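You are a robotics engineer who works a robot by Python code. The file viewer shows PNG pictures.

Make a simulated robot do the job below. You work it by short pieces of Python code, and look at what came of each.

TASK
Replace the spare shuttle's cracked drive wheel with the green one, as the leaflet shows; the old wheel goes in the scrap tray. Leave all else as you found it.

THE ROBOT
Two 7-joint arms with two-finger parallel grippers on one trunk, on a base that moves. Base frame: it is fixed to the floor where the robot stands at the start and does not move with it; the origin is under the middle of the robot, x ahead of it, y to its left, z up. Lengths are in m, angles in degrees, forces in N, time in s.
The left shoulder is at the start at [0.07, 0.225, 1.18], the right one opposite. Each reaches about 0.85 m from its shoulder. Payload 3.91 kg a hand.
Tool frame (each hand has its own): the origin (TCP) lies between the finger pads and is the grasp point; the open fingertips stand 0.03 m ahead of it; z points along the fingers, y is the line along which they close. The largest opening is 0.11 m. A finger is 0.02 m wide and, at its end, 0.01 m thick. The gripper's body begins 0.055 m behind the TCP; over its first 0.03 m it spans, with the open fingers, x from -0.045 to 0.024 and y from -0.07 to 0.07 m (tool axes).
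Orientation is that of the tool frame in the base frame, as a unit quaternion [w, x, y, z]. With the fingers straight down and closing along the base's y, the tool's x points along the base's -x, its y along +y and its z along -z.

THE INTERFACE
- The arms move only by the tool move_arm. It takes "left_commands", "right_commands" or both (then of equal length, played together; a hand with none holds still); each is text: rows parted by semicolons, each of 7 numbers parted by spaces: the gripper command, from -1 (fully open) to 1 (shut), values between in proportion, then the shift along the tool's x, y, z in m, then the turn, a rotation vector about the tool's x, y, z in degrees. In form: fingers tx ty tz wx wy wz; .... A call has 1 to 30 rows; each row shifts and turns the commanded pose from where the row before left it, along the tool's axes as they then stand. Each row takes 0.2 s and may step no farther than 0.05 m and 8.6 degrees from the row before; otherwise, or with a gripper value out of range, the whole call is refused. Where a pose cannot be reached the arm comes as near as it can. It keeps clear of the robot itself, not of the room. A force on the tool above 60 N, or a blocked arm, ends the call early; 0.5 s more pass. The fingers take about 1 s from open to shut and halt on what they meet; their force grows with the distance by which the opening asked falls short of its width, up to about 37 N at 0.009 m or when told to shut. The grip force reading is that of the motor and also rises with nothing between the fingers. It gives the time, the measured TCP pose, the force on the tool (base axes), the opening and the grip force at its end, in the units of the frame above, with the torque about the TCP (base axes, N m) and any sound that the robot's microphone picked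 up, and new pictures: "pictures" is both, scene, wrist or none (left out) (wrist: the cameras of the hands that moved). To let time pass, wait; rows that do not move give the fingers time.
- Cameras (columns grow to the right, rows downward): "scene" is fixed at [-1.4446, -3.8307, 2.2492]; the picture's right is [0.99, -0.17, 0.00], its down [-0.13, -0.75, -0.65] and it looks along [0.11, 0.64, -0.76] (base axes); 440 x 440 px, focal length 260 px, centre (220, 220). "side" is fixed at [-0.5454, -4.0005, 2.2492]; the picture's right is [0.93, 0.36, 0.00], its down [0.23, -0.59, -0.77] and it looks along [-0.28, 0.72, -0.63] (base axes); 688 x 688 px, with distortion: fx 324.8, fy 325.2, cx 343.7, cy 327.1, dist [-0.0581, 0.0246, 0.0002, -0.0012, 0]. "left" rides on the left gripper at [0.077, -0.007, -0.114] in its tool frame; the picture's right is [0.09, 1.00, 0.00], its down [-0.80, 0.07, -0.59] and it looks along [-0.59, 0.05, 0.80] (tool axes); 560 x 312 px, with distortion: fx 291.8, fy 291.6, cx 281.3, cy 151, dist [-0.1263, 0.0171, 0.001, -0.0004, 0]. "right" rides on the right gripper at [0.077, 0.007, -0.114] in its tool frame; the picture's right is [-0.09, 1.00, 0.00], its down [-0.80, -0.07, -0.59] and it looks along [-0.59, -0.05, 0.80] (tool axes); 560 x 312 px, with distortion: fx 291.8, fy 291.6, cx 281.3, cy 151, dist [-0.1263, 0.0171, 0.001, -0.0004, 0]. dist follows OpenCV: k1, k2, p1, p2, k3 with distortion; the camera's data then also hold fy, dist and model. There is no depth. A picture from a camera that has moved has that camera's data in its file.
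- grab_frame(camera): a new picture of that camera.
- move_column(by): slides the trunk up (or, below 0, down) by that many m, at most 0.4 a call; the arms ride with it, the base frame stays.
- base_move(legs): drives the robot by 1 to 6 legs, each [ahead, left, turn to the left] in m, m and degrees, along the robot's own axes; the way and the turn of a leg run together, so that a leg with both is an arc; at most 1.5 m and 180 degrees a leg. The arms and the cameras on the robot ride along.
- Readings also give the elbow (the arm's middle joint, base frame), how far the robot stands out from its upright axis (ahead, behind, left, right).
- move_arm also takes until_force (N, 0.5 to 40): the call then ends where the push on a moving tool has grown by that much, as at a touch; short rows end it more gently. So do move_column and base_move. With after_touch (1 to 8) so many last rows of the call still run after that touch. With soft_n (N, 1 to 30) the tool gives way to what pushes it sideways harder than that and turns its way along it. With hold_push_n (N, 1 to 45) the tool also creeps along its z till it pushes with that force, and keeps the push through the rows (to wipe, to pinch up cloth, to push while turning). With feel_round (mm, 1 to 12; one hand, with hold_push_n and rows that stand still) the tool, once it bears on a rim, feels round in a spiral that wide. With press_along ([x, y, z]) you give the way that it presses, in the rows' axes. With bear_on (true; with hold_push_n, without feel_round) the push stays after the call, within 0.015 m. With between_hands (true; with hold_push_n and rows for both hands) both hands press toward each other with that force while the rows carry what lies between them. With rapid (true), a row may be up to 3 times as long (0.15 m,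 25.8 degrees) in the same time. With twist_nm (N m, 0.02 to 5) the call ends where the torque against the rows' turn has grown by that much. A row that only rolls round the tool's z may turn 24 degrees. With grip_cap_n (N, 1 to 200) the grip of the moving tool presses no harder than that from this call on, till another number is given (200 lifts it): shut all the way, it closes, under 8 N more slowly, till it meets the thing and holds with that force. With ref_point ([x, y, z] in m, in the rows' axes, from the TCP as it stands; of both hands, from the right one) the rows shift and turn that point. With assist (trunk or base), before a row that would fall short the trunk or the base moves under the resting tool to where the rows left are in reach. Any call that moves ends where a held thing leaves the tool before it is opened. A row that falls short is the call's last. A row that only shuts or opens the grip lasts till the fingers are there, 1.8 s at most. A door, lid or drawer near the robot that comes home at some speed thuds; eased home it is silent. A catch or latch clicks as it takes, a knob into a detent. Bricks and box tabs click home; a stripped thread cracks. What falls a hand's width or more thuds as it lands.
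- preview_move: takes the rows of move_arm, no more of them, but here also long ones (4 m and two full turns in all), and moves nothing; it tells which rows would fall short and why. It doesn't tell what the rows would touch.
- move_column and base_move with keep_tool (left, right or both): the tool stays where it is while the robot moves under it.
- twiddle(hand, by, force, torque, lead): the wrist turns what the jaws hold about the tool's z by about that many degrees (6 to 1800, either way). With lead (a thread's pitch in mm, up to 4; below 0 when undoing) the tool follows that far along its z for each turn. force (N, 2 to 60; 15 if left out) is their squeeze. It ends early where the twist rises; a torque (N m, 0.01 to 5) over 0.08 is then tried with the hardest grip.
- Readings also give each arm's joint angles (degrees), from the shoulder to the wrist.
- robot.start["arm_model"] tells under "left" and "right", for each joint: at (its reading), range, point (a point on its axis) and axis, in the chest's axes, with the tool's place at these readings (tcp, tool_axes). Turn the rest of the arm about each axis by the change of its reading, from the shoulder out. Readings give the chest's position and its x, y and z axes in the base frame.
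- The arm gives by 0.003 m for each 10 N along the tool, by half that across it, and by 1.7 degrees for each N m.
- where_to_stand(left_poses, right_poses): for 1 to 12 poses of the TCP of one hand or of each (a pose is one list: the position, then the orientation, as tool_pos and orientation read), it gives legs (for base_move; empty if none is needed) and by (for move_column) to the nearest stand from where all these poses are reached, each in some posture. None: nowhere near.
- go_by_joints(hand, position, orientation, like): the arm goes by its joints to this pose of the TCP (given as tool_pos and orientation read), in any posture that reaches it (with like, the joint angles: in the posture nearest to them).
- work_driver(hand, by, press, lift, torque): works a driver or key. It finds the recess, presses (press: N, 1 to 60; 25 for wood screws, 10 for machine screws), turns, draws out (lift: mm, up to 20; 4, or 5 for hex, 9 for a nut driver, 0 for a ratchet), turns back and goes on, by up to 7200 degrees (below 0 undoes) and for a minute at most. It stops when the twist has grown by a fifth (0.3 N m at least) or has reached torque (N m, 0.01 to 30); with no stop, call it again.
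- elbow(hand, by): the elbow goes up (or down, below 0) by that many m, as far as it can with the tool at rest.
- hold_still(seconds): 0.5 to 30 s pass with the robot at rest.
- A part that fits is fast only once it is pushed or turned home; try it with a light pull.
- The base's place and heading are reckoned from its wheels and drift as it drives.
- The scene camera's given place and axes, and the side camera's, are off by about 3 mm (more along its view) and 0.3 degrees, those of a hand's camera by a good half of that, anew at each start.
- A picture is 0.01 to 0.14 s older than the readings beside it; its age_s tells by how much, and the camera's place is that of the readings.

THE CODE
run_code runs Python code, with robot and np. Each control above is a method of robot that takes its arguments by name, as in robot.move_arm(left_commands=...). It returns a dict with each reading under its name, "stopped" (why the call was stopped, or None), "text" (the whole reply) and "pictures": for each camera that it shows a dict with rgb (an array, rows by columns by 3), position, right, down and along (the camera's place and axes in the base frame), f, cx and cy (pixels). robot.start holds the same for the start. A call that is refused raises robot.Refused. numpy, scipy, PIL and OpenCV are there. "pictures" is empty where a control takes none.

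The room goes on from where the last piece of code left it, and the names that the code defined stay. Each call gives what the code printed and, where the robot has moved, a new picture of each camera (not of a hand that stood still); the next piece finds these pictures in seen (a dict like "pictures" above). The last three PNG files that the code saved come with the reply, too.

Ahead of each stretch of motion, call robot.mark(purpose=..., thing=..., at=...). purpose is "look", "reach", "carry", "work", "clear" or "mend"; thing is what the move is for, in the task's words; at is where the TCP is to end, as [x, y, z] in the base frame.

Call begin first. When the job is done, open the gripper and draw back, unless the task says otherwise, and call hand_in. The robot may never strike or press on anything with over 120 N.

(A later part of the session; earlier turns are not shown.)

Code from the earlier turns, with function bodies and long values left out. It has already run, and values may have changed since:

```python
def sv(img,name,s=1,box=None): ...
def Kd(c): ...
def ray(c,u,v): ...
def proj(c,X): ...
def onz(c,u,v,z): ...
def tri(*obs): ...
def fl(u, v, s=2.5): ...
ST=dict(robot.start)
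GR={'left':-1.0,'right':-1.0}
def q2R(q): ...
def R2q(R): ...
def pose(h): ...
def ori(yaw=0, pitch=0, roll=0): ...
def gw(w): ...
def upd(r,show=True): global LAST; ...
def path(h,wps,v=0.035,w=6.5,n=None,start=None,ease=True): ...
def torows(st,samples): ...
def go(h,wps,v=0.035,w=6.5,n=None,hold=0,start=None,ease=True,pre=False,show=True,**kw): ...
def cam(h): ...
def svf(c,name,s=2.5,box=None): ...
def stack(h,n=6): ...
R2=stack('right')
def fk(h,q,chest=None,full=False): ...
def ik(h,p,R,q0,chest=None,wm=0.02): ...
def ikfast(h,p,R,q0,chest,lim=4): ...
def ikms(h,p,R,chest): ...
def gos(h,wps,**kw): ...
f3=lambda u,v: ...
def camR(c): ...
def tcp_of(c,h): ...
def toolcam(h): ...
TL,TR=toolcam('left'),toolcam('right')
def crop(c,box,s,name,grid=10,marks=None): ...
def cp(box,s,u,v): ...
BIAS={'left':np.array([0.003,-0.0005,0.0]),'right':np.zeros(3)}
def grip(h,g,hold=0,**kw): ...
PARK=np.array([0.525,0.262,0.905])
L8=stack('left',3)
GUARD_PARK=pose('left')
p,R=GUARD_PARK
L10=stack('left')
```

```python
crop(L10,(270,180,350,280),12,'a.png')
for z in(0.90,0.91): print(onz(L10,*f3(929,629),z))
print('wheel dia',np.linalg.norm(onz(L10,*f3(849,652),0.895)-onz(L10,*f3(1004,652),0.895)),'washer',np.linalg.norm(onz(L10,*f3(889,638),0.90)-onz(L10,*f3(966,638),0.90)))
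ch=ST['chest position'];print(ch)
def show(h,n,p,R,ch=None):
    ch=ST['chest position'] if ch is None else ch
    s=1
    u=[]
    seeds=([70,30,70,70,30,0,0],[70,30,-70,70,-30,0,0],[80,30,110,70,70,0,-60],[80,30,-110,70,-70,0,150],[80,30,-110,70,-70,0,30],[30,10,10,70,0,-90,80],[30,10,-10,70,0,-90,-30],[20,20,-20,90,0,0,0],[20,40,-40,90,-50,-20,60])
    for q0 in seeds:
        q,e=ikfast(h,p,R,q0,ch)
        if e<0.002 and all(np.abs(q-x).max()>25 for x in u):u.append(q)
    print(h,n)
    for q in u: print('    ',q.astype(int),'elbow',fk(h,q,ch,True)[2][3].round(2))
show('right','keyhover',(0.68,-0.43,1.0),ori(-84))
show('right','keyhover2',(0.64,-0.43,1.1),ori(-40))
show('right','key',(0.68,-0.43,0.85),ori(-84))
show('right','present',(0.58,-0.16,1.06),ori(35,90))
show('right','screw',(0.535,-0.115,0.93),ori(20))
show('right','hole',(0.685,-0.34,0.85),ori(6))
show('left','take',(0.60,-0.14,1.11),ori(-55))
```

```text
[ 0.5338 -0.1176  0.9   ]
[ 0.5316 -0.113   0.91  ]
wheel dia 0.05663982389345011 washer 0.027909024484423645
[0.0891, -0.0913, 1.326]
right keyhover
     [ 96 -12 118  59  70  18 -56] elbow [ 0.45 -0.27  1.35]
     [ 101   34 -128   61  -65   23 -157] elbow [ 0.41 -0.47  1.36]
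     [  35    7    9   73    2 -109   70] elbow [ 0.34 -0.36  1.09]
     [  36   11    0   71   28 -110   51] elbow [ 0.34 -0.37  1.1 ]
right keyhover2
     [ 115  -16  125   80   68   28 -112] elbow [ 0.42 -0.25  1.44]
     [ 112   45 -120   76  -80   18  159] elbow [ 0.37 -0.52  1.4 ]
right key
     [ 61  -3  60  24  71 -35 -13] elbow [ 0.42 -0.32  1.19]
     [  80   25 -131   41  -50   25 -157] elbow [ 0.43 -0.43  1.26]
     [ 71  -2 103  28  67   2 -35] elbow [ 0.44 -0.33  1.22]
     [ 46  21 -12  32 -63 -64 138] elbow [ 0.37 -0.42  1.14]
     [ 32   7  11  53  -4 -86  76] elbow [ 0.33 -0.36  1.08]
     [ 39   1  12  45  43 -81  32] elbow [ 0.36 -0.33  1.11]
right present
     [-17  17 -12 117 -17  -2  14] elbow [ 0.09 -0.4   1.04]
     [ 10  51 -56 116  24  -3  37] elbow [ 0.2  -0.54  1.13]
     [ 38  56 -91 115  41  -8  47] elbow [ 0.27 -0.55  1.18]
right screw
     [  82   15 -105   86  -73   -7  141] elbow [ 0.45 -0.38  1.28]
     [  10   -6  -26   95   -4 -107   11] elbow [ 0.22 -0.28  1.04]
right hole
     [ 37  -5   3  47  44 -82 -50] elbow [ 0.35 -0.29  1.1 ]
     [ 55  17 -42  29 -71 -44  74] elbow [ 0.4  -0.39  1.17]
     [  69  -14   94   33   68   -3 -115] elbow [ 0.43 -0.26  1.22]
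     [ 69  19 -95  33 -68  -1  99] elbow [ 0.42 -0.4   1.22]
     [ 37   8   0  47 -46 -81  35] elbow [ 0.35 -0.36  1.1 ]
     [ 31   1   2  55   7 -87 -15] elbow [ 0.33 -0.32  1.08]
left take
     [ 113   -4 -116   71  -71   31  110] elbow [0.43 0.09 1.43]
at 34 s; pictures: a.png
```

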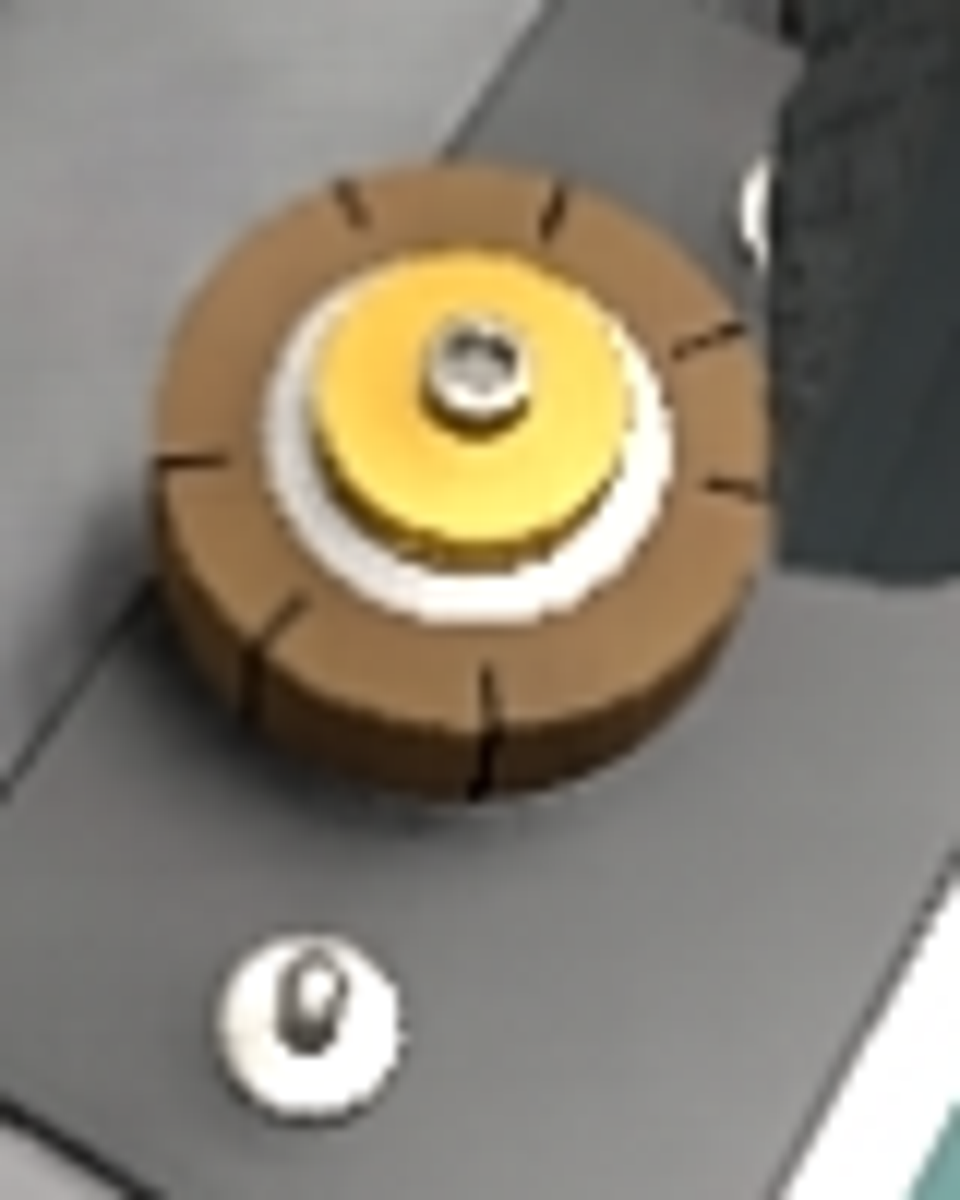

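```python
tp=[0.655,-0.425,0.99];tR=ori(-40)
q,e=ikfast('right',tp,tR,[33,8,10,75,0,-108,35],ST['chest position']);print(q,e)
robot.mark(purpose='reach',thing='hex key',at=tp)
try:
    upd(robot.go_by_joints(hand='right',position=tp,orientation=R2q(tR),like=q.tolist()))
    R4=stack('right');svf(R4,'r.png',3)
except robot.Refused as ex: print('refused',ex)
```

```text
[  29.    7.   10.   80.    2. -110.   26.] 4.996003610813204e-16
refused it found no way there; nothing moved
at 34 s; pictures: scene, side
```

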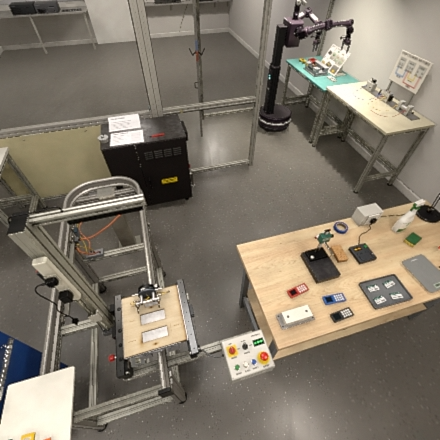

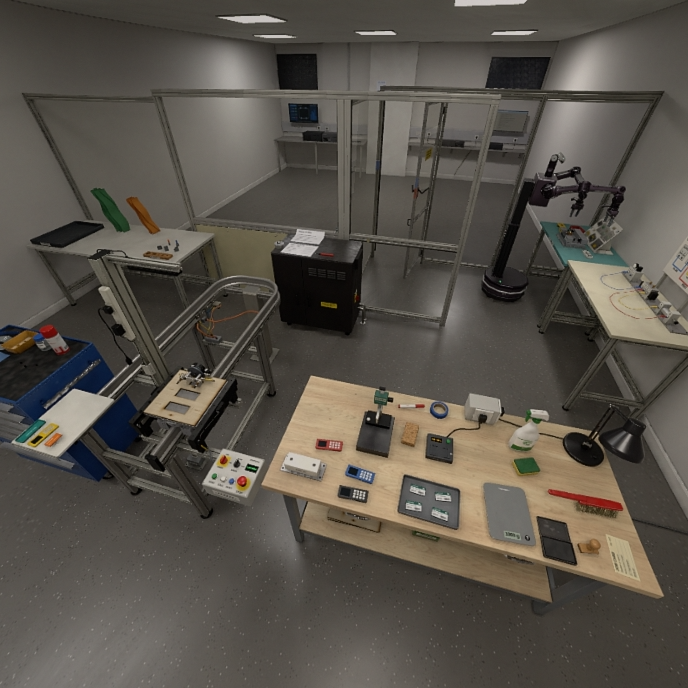

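```python
q0=np.array(ST['right_joint angles']);p0,_=pose('right')
def dev(qa,qb):
    pa=fk('right',qa)[0];pb=fk('right',qb)[0];m=0;low=9
    for s in np.linspace(0,1,15):
        x=fk('right',qa+(qb-qa)*s)[0];t=np.clip((x-pa)@(pb-pa)/((pb-pa)@(pb-pa)),0,1);m=max(m,np.linalg.norm(x-pa-t*(pb-pa)));low=min(low,x[2])
    return round(m,2),round(low-min(pa[2],pb[2]),2)
for tp in ([0.6,-0.45,1.0],[0.52,-0.48,1.0],[0.45,-0.52,1.0],[0.42,-0.58,1.05]):
    for sd in ([20,20,10,90,0,-100,35],[20,60,0,100,-60,-60,60],[80,60,-100,100,-70,-10,100],[0,60,20,100,-70,-80,100]):
        q,e=ikfast('right',tp,ori(-20),sd,ST['chest position'])
        print(tp,q,round(e,3),dev(q0,q))
# what do plain rows do?
for wps in ([((0.45,-0.55,1.12),ori(0),None),((0.45,-0.55,0.98),ori(-10),None),((0.64,-0.43,0.95),ori(-40),None)],
            [((0.40,-0.6,1.15),ori(0,30),None),((0.42,-0.55,1.0),ori(0,50),None),((0.64,-0.43,0.95),ori(-40),None)]):
    go('right',wps,pre=True,v=0.04)
```

```text
[0.6, -0.45, 1.0] [  20.    3.   20.   94.  -11. -111.   10.] 0.019 (np.float64(0.44), np.float64(-0.03))
[0.6, -0.45, 1.0] [  18.    9.   11.   93.   14. -111.   -5.] 0.019 (np.float64(0.45), np.float64(-0.02))
[0.6, -0.45, 1.0] [  92.   55. -105.   82.  -77.    3.  137.] 0.0 (np.float64(0.4), np.float64(-0.04))
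[0.6, -0.45, 1.0] [  20.    3.   20.   94.  -10. -111.   10.] 0.019 (np.float64(0.44), np.float64(-0.03))
[0.52, -0.48, 1.0] [   7.   -2.   29.  110.  -12. -111.    2.] 0.034 (np.float64(0.37), np.float64(-0.01))
[0.52, -0.48, 1.0] [   3.    5.   20.  110.    9. -111.   -9.] 0.034 (np.float64(0.38), np.float64(-0.01))
[0.52, -0.48, 1.0] [  89.   72. -101.  100.  -79.   -2.  137.] 0.0 (np.float64(0.35), np.float64(-0.01))
[0.52, -0.48, 1.0] [   5.    0.   26.  110.   -6. -111.   -1.] 0.034 (np.float64(0.38), np.float64(-0.01))
[0.45, -0.52, 1.0] [  -0.   -6.   38.  119.  -11. -111.   -9.] 0.038 (np.float64(0.34), np.float64(-0.0))
[0.45, -0.52, 1.0] [ 58.  87. -70. 110. -80.  -5. 132.] 0.0 (np.float64(0.29), np.float64(0.0))
[0.45, -0.52, 1.0] [ 72.  88. -84. 110. -79.  -5. 132.] 0.0 (np.float64(0.31), np.float64(0.0))
[0.45, -0.52, 1.0] [  -5.    4.   29.  118.   15. -111.  -22.] 0.036 (np.float64(0.34), np.float64(0.0))
[0.42, -0.58, 1.05] [   1.   -5.   48.  122.  -10. -111.  -20.] 0.073 (np.float64(0.32), np.float64(0.0))
[0.42, -0.58, 1.05] [  5. 114. -28. 113. -61.  14. 129.] 0.0 (np.float64(0.13), np.float64(0.0))
[0.42, -0.58, 1.05] [  8. 112. -29. 112. -63.  13. 128.] 0.0 (np.float64(0.14), np.float64(0.0))
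[0.42, -0.58, 1.05] [  -5.    2.   39.  121.   12. -111.  -31.] 0.072 (np.float64(0.33), np.float64(0.0))
20 right hand would fall short: row 19, 20 (row 19: joint 1, 7 at its end (1 is at the shoulder); short by 0.013 m and 1.0 degrees; another posture of the arm reaches the last pose; with assist the robot looks for a place from which the rows are in reach)
28 every row is in reach
at 34 s; pictures: scene, side
```

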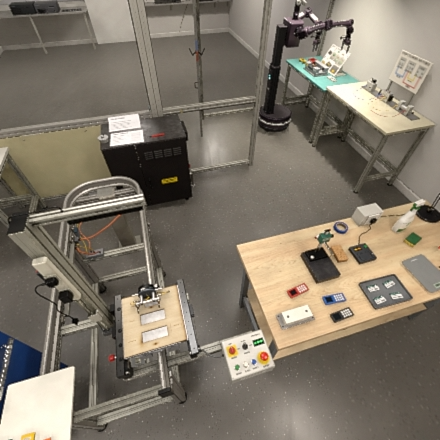

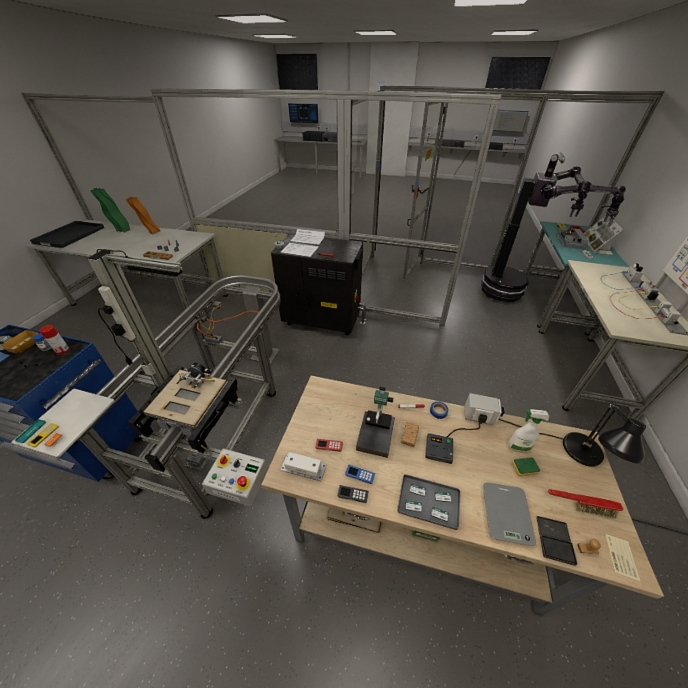

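```python
def pv(h,wps,**kw):
    st,sm=path(h,wps,**kw)
    return len(sm),robot.preview_move(**{h+'_commands':';'.join(torows(st,sm))})['text']
for via,pt in (((0.55,-0.52,1.05),30),((0.50,-0.52,1.05),35),((0.50,-0.56,1.05),25),((0.46,-0.55,1.05),35),((0.46,-0.58,1.05),20),((0.44,-0.56,1.03),45)):
    print(via,pt,pv('right',[(via,ori(-10,pt),None),((0.65,-0.43,0.95),ori(-40),None),((0.68,-0.43,0.85),ori(-84),None)],v=0.04,w=7))
```

```text
(0.55, -0.52, 1.05) 30 (22, 'right hand would fall short: row 13, 14, 15, 16, 17, 18, 19, 20, 21, 22 (row 13: joint 1, 7 at its end (1 is at the shoulder); short by 0.016 m and 5.0 degrees; another posture of the arm reaches the last pose; with assist the robot looks for a place from which the rows are in reach)')
(0.5, -0.52, 1.05) 35 (24, 'every row is in reach')
(0.5, -0.56, 1.05) 25 (23, 'right hand would fall short: row 14, 15, 16, 17, 18, 19, 20, 21, 22, 23 (row 14: joint 1, 2, 7 at its end (1 is at the shoulder); short by 0.021 m and 4.0 degrees; another posture of the arm reaches the last pose; with assist the robot looks for a place from which the rows are in reach)')
(0.46, -0.55, 1.05) 35 (25, 'right hand would fall short: row 16, 17, 18, 19, 20, 21, 22, 23, 24, 25 (row 16: joint 1, 7 at its end (1 is at the shoulder); short by 0.022 m and 6.0 degrees; another posture of the arm reaches the last pose; with assist the robot looks for a place from which the rows are in reach)')
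(0.46, -0.58, 1.05) 20 (26, 'every row is in reach')
(0.44, -0.56, 1.03) 45 (28, 'every row is in reach')
at 34 s; pictures: scene, side
```

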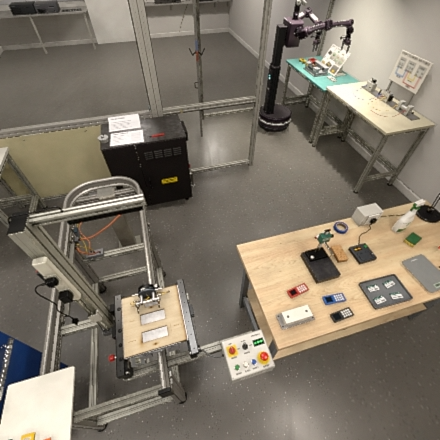

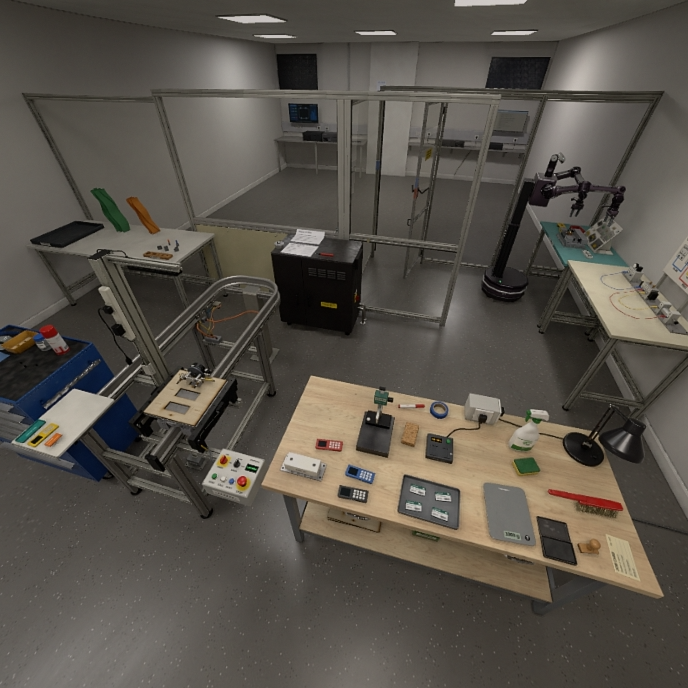

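```python
wps=[((0.44,-0.56,1.03),ori(-10,45),gw(0.07)),((0.665,-0.415,0.95),ori(-40),gw(0.06))]
print(pv('right',wps+[((0.68,-0.43,0.85),ori(-84),None)],v=0.04,w=7))
robot.mark(purpose='reach',thing='hex key',at=[0.665,-0.415,0.95])
gos('right',wps,v=0.04,w=7)
R4=stack('right');svf(R4,'r.png',3)
```

```text
(28, 'every row is in reach')
t 40.4 stopped: None
  left [0.5196, -0.0426, 1.0729] [-0.001, 0.464, 0.886, 0.001] F [1.5, 0.1, 0.0] M [0.0, 0.05, -0.03] w 0.0599 g 0.1 j [110.0, 20.5, -110.7, 105.3, -72.2, 14.4, 118.5]
  right [0.6643, -0.4137, 0.9486] [0.0, 0.342, 0.94, -0.001] F [-0.2, 0.5, 1.6] M [-0.01, 0.02, 0.02] w 0.0601 g 0.2 j [69.9, 38.5, -73.0, 55.5, -84.2, -15.3, 143.8]
  ["right joints allow a turn about the tool's z of: [30.0, -340.0]"]
at 40 s; pictures: scene, right, side, r.png
```

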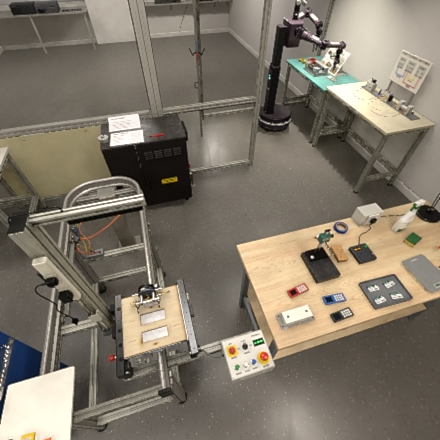

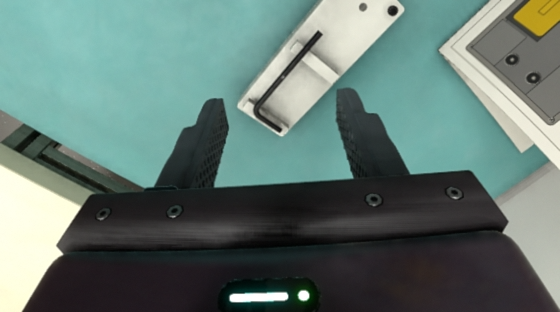

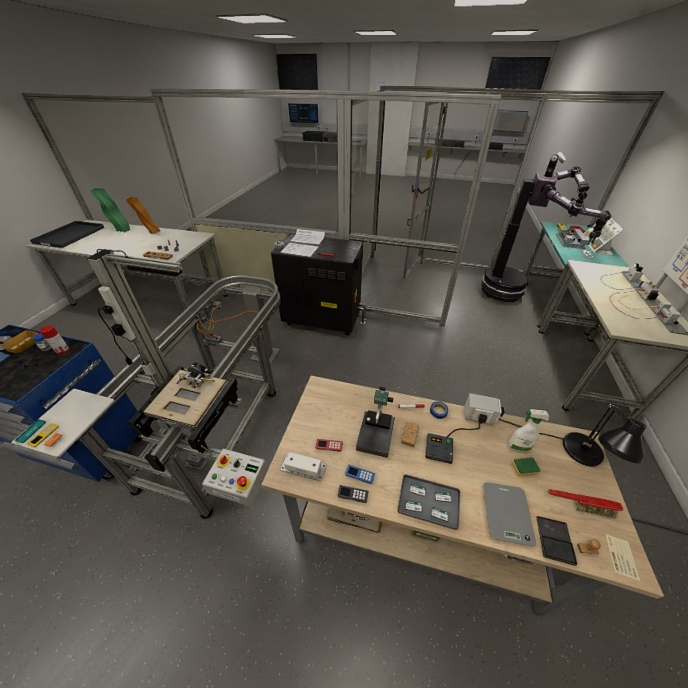

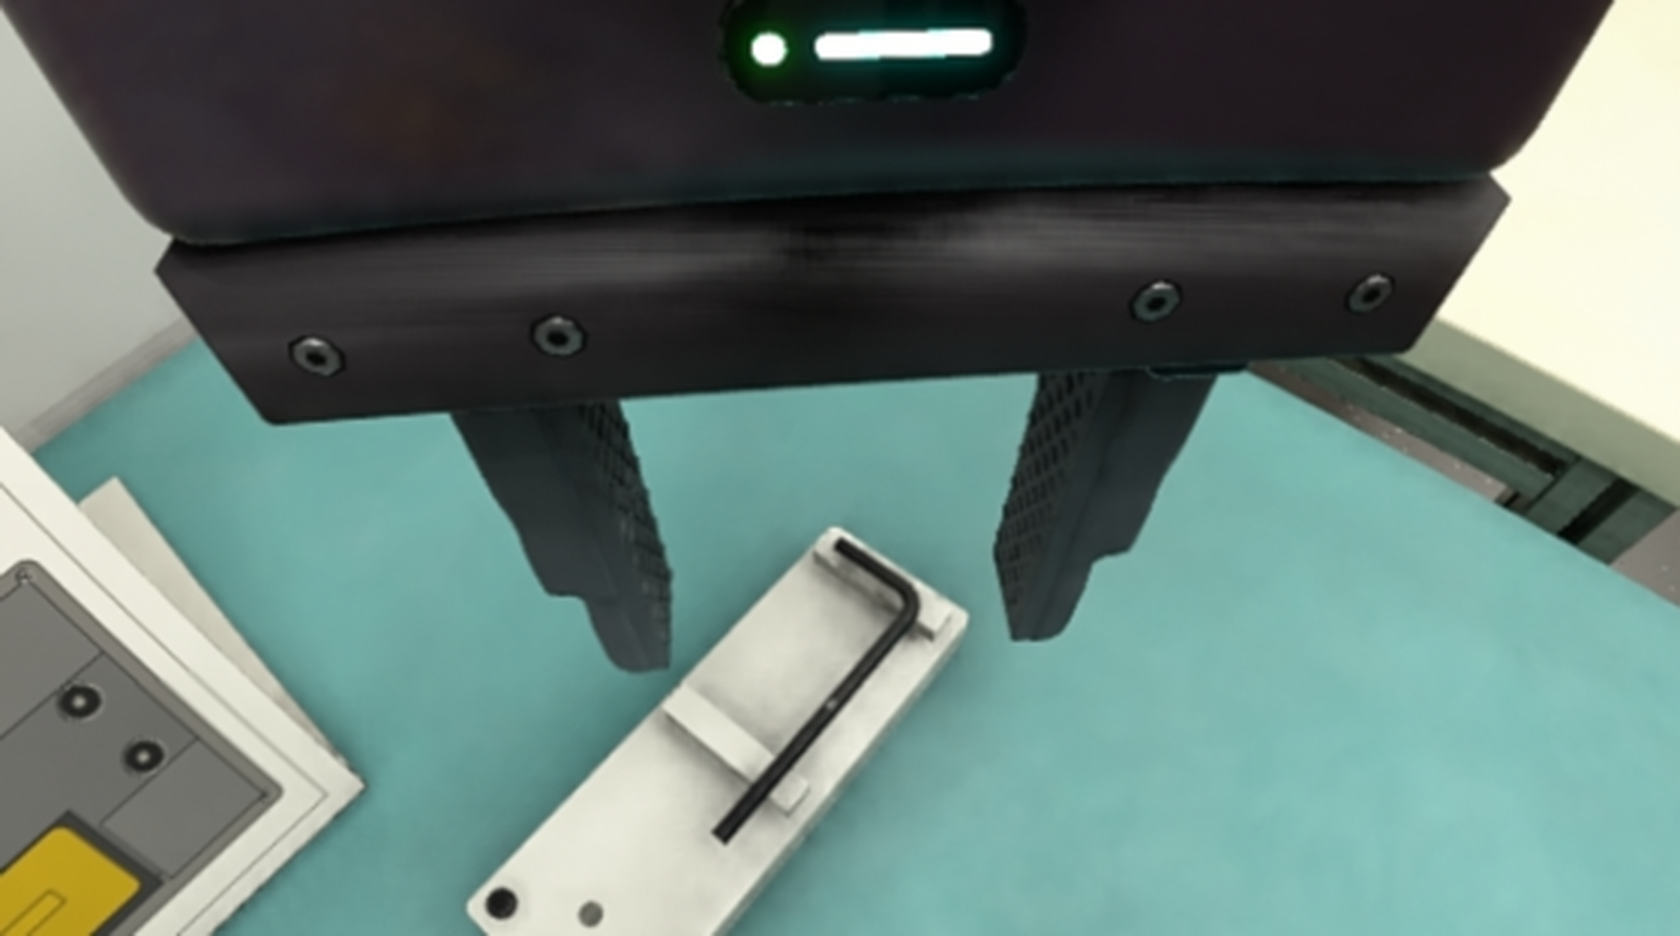

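```python
box=(215,165,335,312);crop(R4,box,9,'a.png')
z2=lambda u,v:f3(3*(215+u/9),3*(185+v/9))
print('hole',tri((R2,*z2(260,427)),(R4,*f3(591,913))))
print('bolt',tri((R2,*z2(147,303)),(R4,*f3(501,903))))
print('long end',tri((R2,*z2(540,461)),(R4,*f3(719,838))))
print('short end',tri((R2,*z2(1160,147)),(R4,*f3(838,542))))
for a,b,w in ((fl(442,563),fl(951,520),0.1097),(f3(670,666),f3(1011,639),0.0601)):
    A,B=onz(TR,*a,0.03),onz(TR,*b,0.03);print(A,B,A[1]-B[1],w,(A+B)/2)
print('far corners',onz(TR,*f3(673,572),0.03),onz(TR,*f3(993,551),0.03))
```

```text
hole (array([ 0.6821, -0.3417,  0.8186]), [0.0007, 0.0007])
bolt (array([ 0.7003, -0.3256,  0.8199]), [0.0007, 0.0007])
long end (array([ 0.67  , -0.3783,  0.8321]), [0.0004, 0.0004])
short end (array([ 0.7113, -0.4635,  0.8344]), [0.0002, 0.0002])
[0.0098 0.0556 0.03  ] [ 0.0092 -0.0562  0.03  ] 0.11181522791277426 0.1097 [ 0.0095 -0.0003  0.03  ]
[0.0096 0.0305 0.03  ] [ 0.0097 -0.0312  0.03  ] 0.06168002393699508 0.0601 [ 0.0097 -0.0004  0.03  ]
far corners [-0.0099  0.0302  0.03  ] [-0.0092 -0.0315  0.03  ]
at 40 s; pictures: a.png
```

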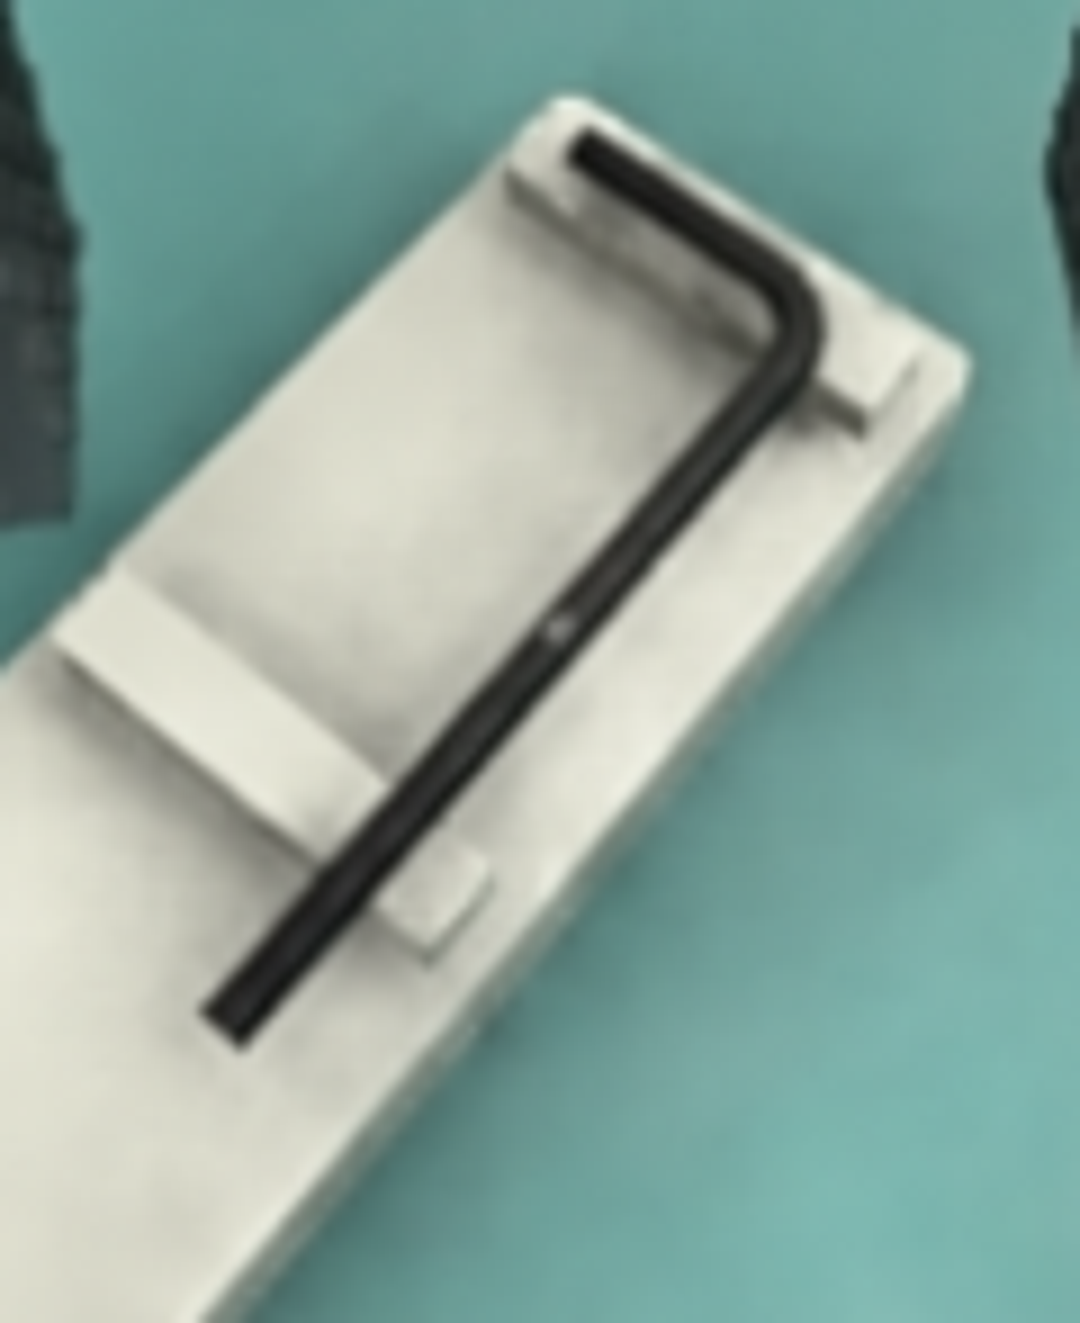

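```python
box4=(215,165,335,312)
for z in (0.825,0.83): print(z,[onz(R4,*cp(box4,9,*p),z) for p in((220,1030),(835,310),(578,145),(430,935),(490,872),(865,410))])
t=np.array([0.676,-0.420,0.888])
print(pv('right',[(t,ori(-83.7),None),(t-[0,0,0.04],ori(-83.7),None)]))
robot.mark(purpose='reach',thing='hex key',at=t.tolist())
gos('right',[(t,ori(-83.7),gw(0.03))])
R5=stack('right');svf(R5,'r.png',3)
```

```text
0.825 [array([ 0.6722, -0.3791,  0.825 ]), array([ 0.6823, -0.4715,  0.825 ]), array([ 0.7151, -0.4671,  0.825 ]), array([ 0.6653, -0.3981,  0.825 ]), array([ 0.6657, -0.4059,  0.825 ]), array([ 0.6725, -0.4651,  0.825 ])]
0.83 [array([ 0.6709, -0.3787,  0.83  ]), array([ 0.6807, -0.4691,  0.83  ]), array([ 0.7129, -0.4649,  0.83  ]), array([ 0.6642, -0.3973,  0.83  ]), array([ 0.6645, -0.405 ,  0.83  ]), array([ 0.6712, -0.4628,  0.83  ])]
(10, 'every row is in reach')
t 42.8 stopped: None
  left [0.5194, -0.0426, 1.073] [-0.001, 0.463, 0.886, 0.001] F [0.2, 0.8, 0.5] M [0.01, 0.0, 0.01] w 0.0599 g 0.1 j [109.9, 20.4, -110.7, 105.3, -72.1, 14.2, 118.6]
  right [0.6757, -0.4222, 0.8893] [-0.002, 0.667, 0.745, 0.003] F [0.3, 0.3, 0.6] M [-0.01, 0.04, 0.03] w 0.0296 g 0.0 j [63.4, 31.3, -65.3, 39.6, -77.7, -21.4, 174.6]
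  ["right joints allow a turn about the tool's z of: [0.0, -360.0]"]
at 43 s; pictures: scene, right, side, r.png
```

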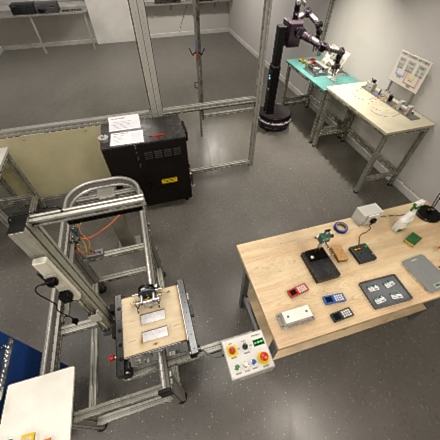

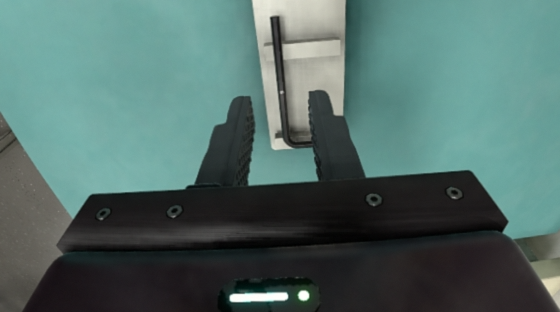

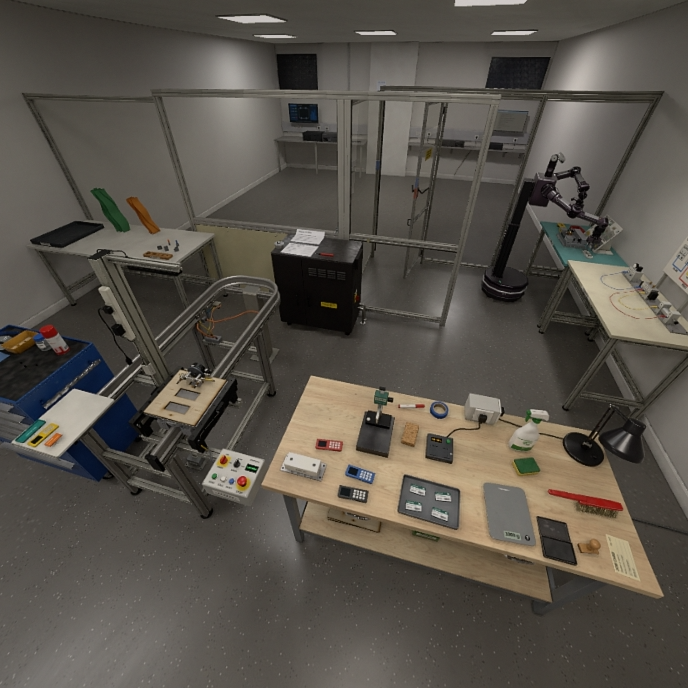

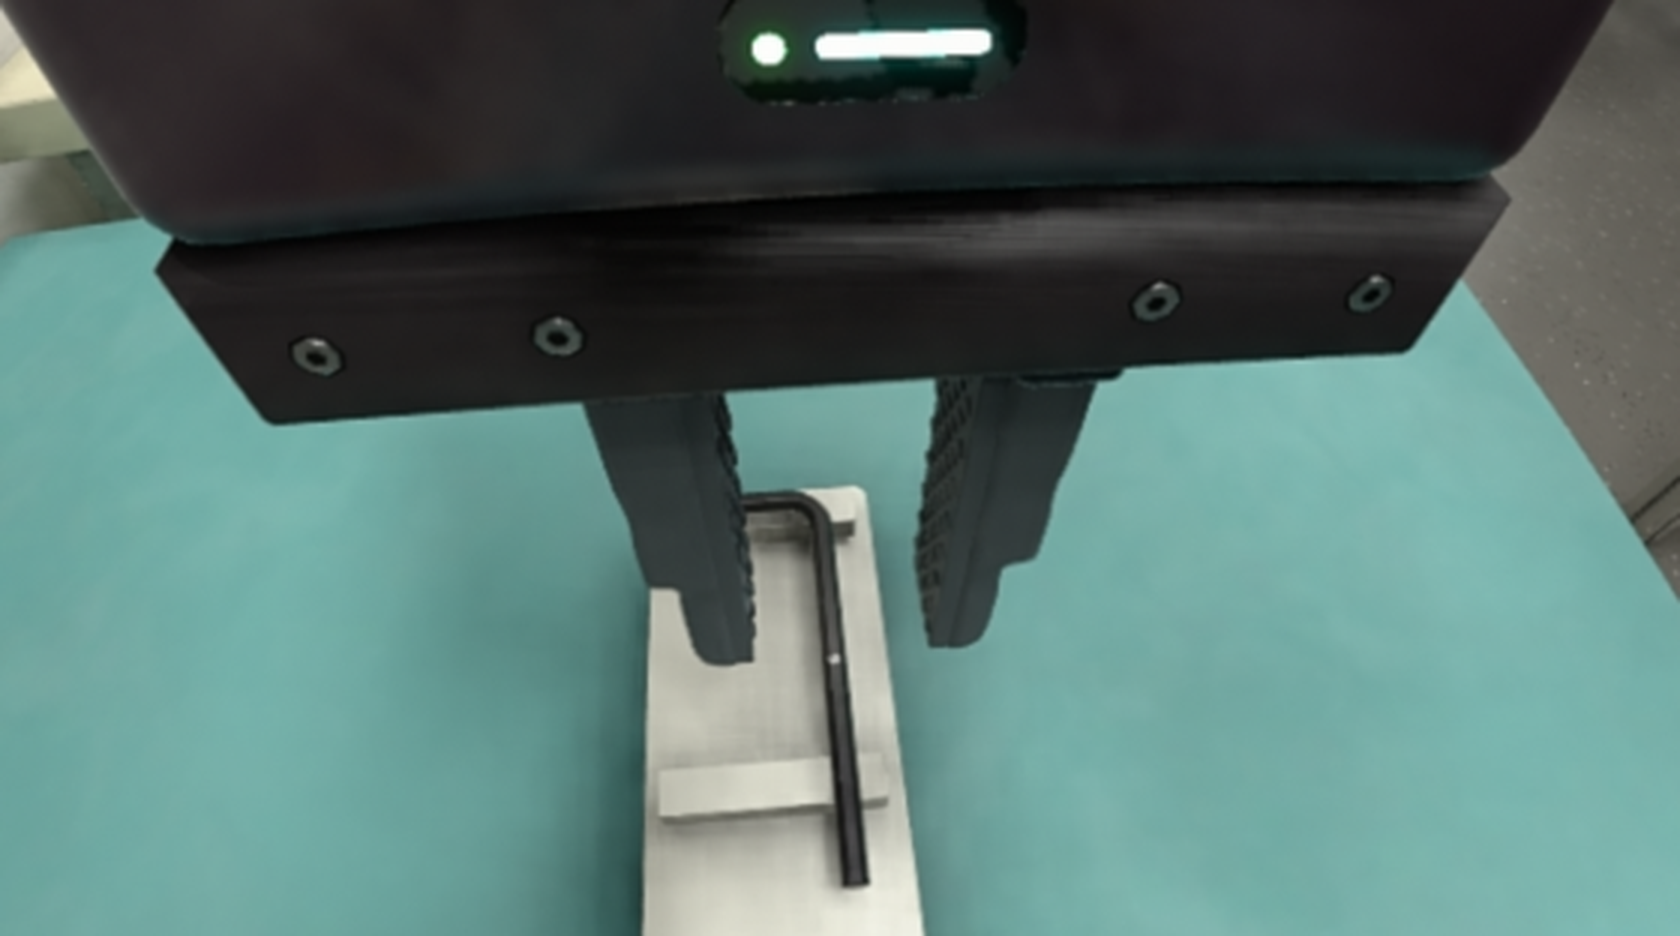

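```python
box5=(205,150,320,305);crop(R5,box5,9,'a.png')
print('end',tri((R4,*cp(box4,9,220,1030)),(R5,*f3(856,885))))
print('spot',tri((R4,*cp(box4,9,557,627)),(R5,*f3(834,659))))
print('rail1 near corner top',tri((R4,*cp(box4,9,430,935)),(R5,*f3(888,797))),tri((R4,*cp(box4,9,52,635)),(R5,*f3(660,814))))
print('rail2 corner top',tri((R4,*cp(box4,9,865,408)),(R5,*f3(854,519))),'bottom',tri((R4,*cp(box4,9,862,438)),(R5,*f3(853,535))))
print('plate corner',tri((R4,*cp(box4,9,965,355)),(R5,*f3(862,488))))
print(tcp_of(R5,'right')[0],tcp_of(R4,'right')[0])
```

```text
end (array([ 0.671 , -0.3788,  0.8298]), [0.0001, 0.0001])
spot (array([ 0.6761, -0.425 ,  0.8318]), [0.0, 0.0])
rail1 near corner top (array([ 0.6648, -0.3974,  0.8265]), [0.0005, 0.0005]) (array([ 0.7102, -0.3917,  0.8283]), [0.0001, 0.0001])
rail2 corner top (array([ 0.672 , -0.4642,  0.8274]), [0.0, 0.0]) bottom (array([ 0.6722, -0.4651,  0.8189]), [0.0001, 0.0001])
plate corner (array([ 0.6702, -0.4786,  0.8208]), [0.0004, 0.0004])
[ 0.6758 -0.4226  0.8909] [ 0.6639 -0.4146  0.9486]
at 43 s; pictures: a.png
```

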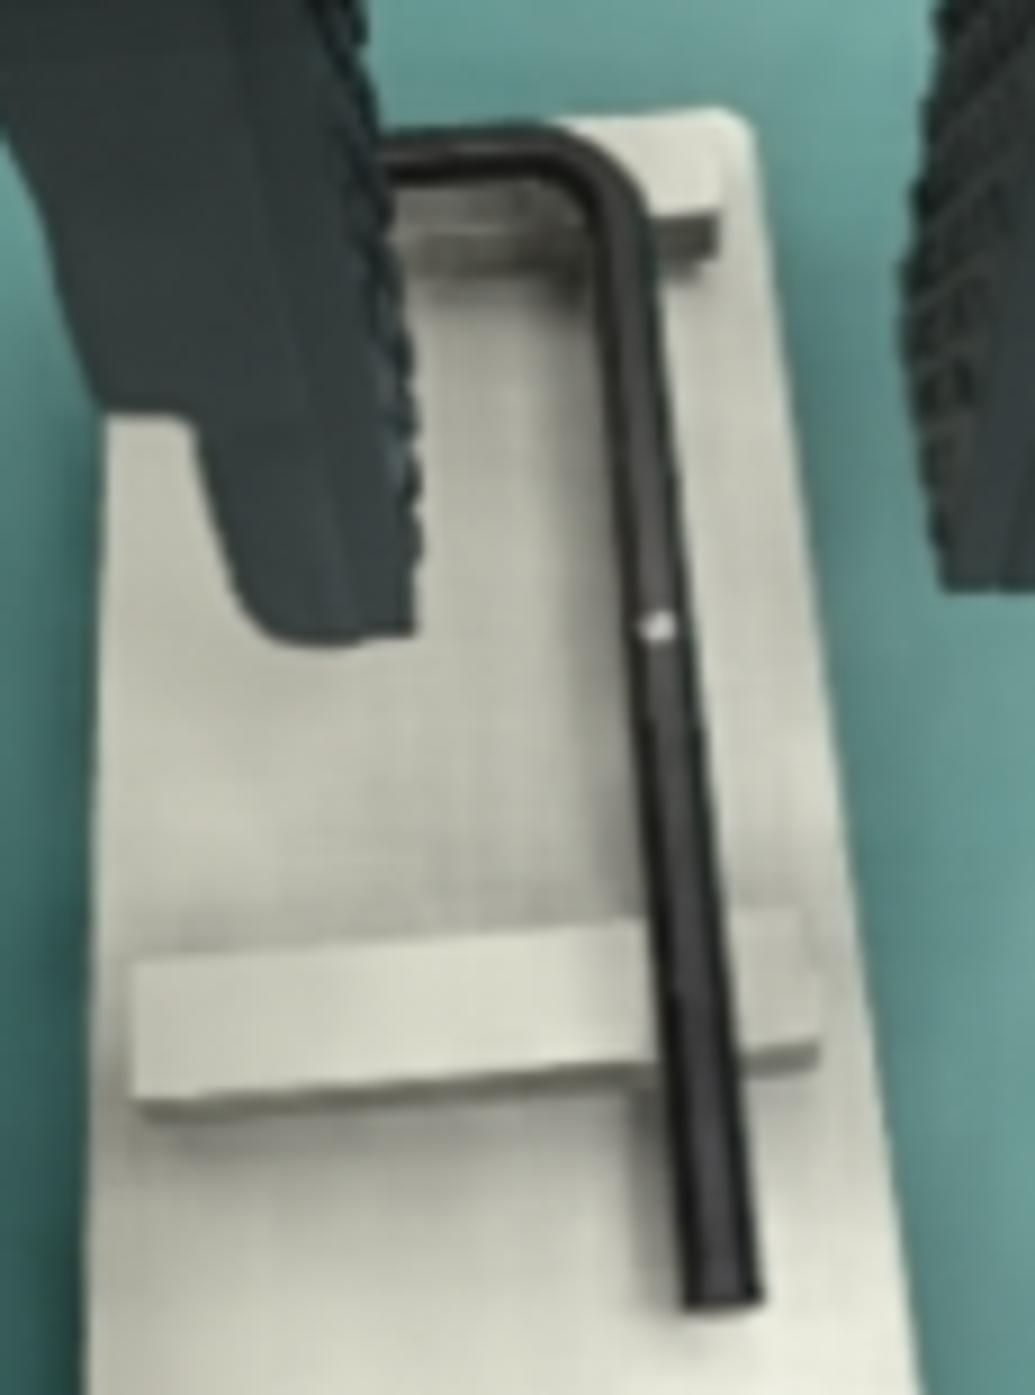

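```python
BIAS['right']=np.array([0.0,-0.0004,0])
E=onz(TR,*cp(box5,9,722,1305),0.0605)-BIAS['right'];M_=onz(TR,*cp(box5,9,628,280),0.0605)-BIAS['right'];print(E,M_,onz(TR,*cp(box5,9,450,155),0.0605))
u=(M_-E)/np.linalg.norm(M_-E);print('angle',np.degrees(np.arctan2(-u[1],-u[0])))
d=E+u*0.0415
p,R=pose('right');t=p+R.apply([d[0],d[1],0]);t[2]=p[2]-0.0385;print(d,t)
robot.mark(purpose='reach',thing='hex key',at=t.round(3).tolist())
gos('right',[(t,ori(-83.7),gw(0.016))],v=0.01,until_force=5)
R6=stack('right');crop(R6,box5,7,'a.png')
```

```text
[0.0437 0.0004 0.0605] [-0.0332  0.0001  0.0605] [-0.0464  0.0131  0.0605]
angle 0.25797929929831553
[0.0022 0.0002 0.0605] [ 0.6757 -0.42    0.8508]
t 46.0 stopped: None
  left [0.5196, -0.0425, 1.073] [-0.001, 0.463, 0.886, 0.001] F [-0.5, 0.6, 0.0] M [-0.04, -0.03, -0.03] w 0.0599 g 0.1 j [109.9, 20.4, -110.7, 105.3, -72.1, 14.2, 118.6]
  right [0.6764, -0.4194, 0.8541] [0.001, 0.667, 0.745, -0.002] F [-0.1, -0.6, 1.1] M [-0.03, 0.0, 0.02] w 0.0159 g 0.0 j [62.0, 26.6, -66.9, 30.5, -72.1, -20.5, 169.3]
  ["right joints allow a turn about the tool's z of: [240.0, -360.0]"]
at 46 s; pictures: scene, right, side, a.png
```

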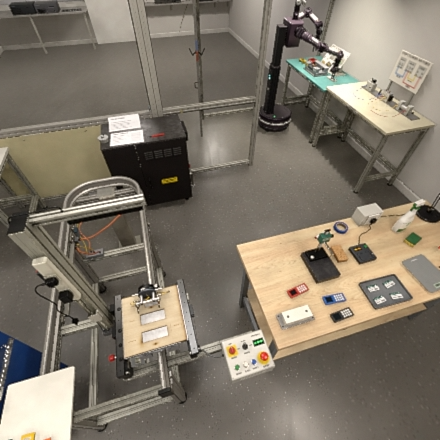

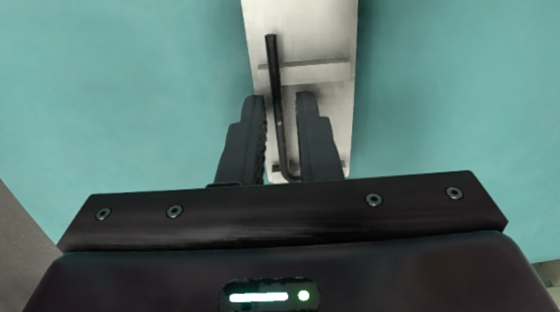

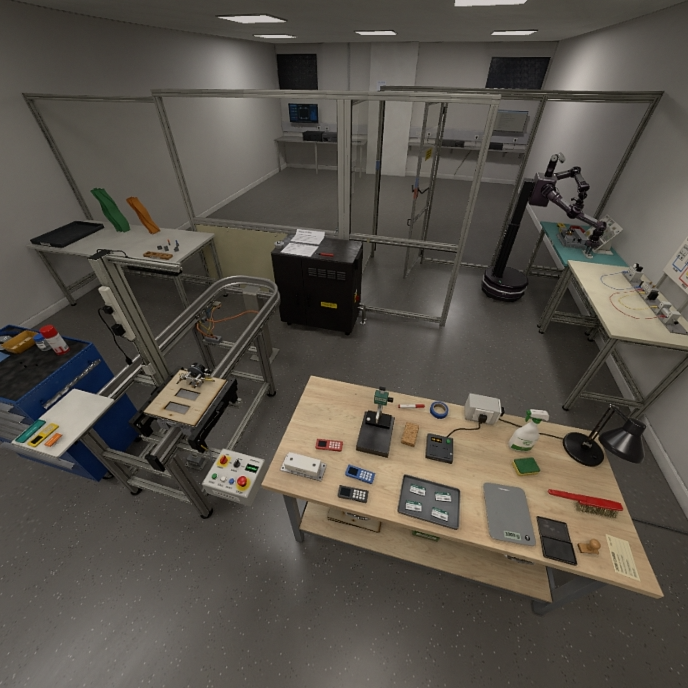

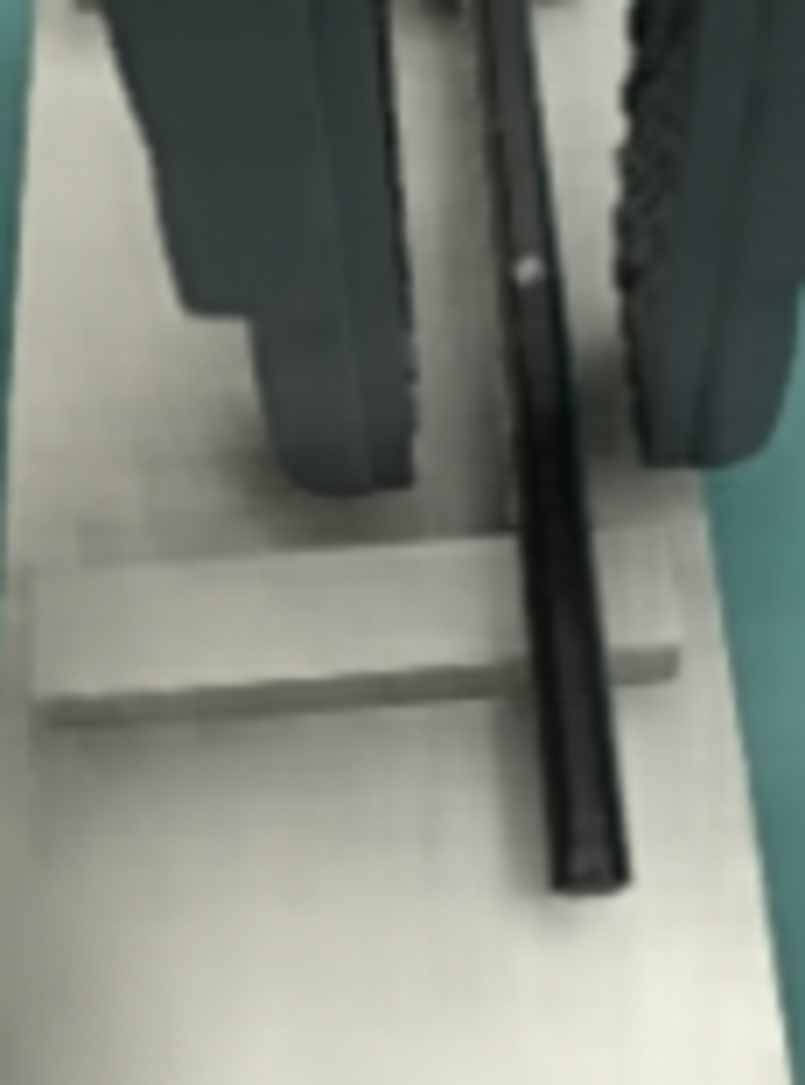

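```python
print(tcp_of(R6,'right')[0])
for z in(0.021,0.024,0.027):
    E=onz(TR,*cp(box5,7,591,885),z);S=onz(TR,*cp(box5,7,528,269),z-0.002);a=onz(TR,*cp(box5,7,33,697),z+0.002);b=onz(TR,*cp(box5,7,681,646),z+0.002)
    print(z,E,S,np.linalg.norm((E-S)[:2]),np.linalg.norm(a-b))
z=0.0605
E=onz(TR,*cp(box5,9,722,1305),z);S=onz(TR,*cp(box5,9,657,627),z-0.002);a=onz(TR,*cp(box5,9,133,1098),z+0.002);b=onz(TR,*cp(box5,9,820,1042),z+0.002)
print(E,S,np.linalg.norm((E-S)[:2]),np.linalg.norm(a-b))
```

```text
[ 0.6772 -0.4198  0.8528]
0.021 [ 0.0433 -0.0011  0.021 ] [-0.0022 -0.0012  0.019 ] 0.045440757085670636 0.04506006644815553
0.024 [ 0.0425 -0.0013  0.024 ] [-0.0039 -0.0014  0.022 ] 0.04647700759172148 0.046046783231691785
0.027 [ 0.0418 -0.0015  0.027 ] [-0.0057 -0.0016  0.025 ] 0.04751325824627005 0.04703350001522804
[0.0437 0.     0.0605] [-0.0025  0.0001  0.0585] 0.0462232534755762 0.04588535096574415
at 46 s; pictures: none, as the robot has not moved
```

```python
def mv(h,rows,**kw):
    kw.setdefault('pictures','wrist')
    r=robot.move_arm(**{h+'_commands':';'.join(' '.join('%.5f'%x for x in (list(row)+[0]*7)[:7]) for row in rows)},**kw);GR[h]=float(rows[-1][0]);return upd(r)
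mv('right',[(0.85,0,-0.0008,0.001),(1,),(1,),(1,)])
R7=stack('right');KEY_HOME=pose('right');KEY_HOME_C=tcp_of(R7,'right');crop(R7,(205,110,330,305),6,'a.png')
```

```text
t 47.1 stopped: None
  left [0.5195, -0.0426, 1.073] [-0.001, 0.463, 0.886, 0.001] F [-0.2, 0.0, 0.9] M [0.0, 0.01, -0.04] w 0.0599 g 0.1 j [109.9, 20.4, -110.7, 105.3, -72.1, 14.2, 118.6]
  right [0.6758, -0.4197, 0.8507] [0.0, 0.667, 0.745, -0.002] F [0.1, -0.2, -0.4] M [0.02, 0.0, -0.05] w 0.0045 g 36.9 j [61.8, 26.7, -66.9, 30.8, -72.0, -20.5, 169.4]
  ["right joints allow a turn about the tool's z of: [240.0, -360.0]"]
at 47 s; pictures: scene, right, side, a.png
```

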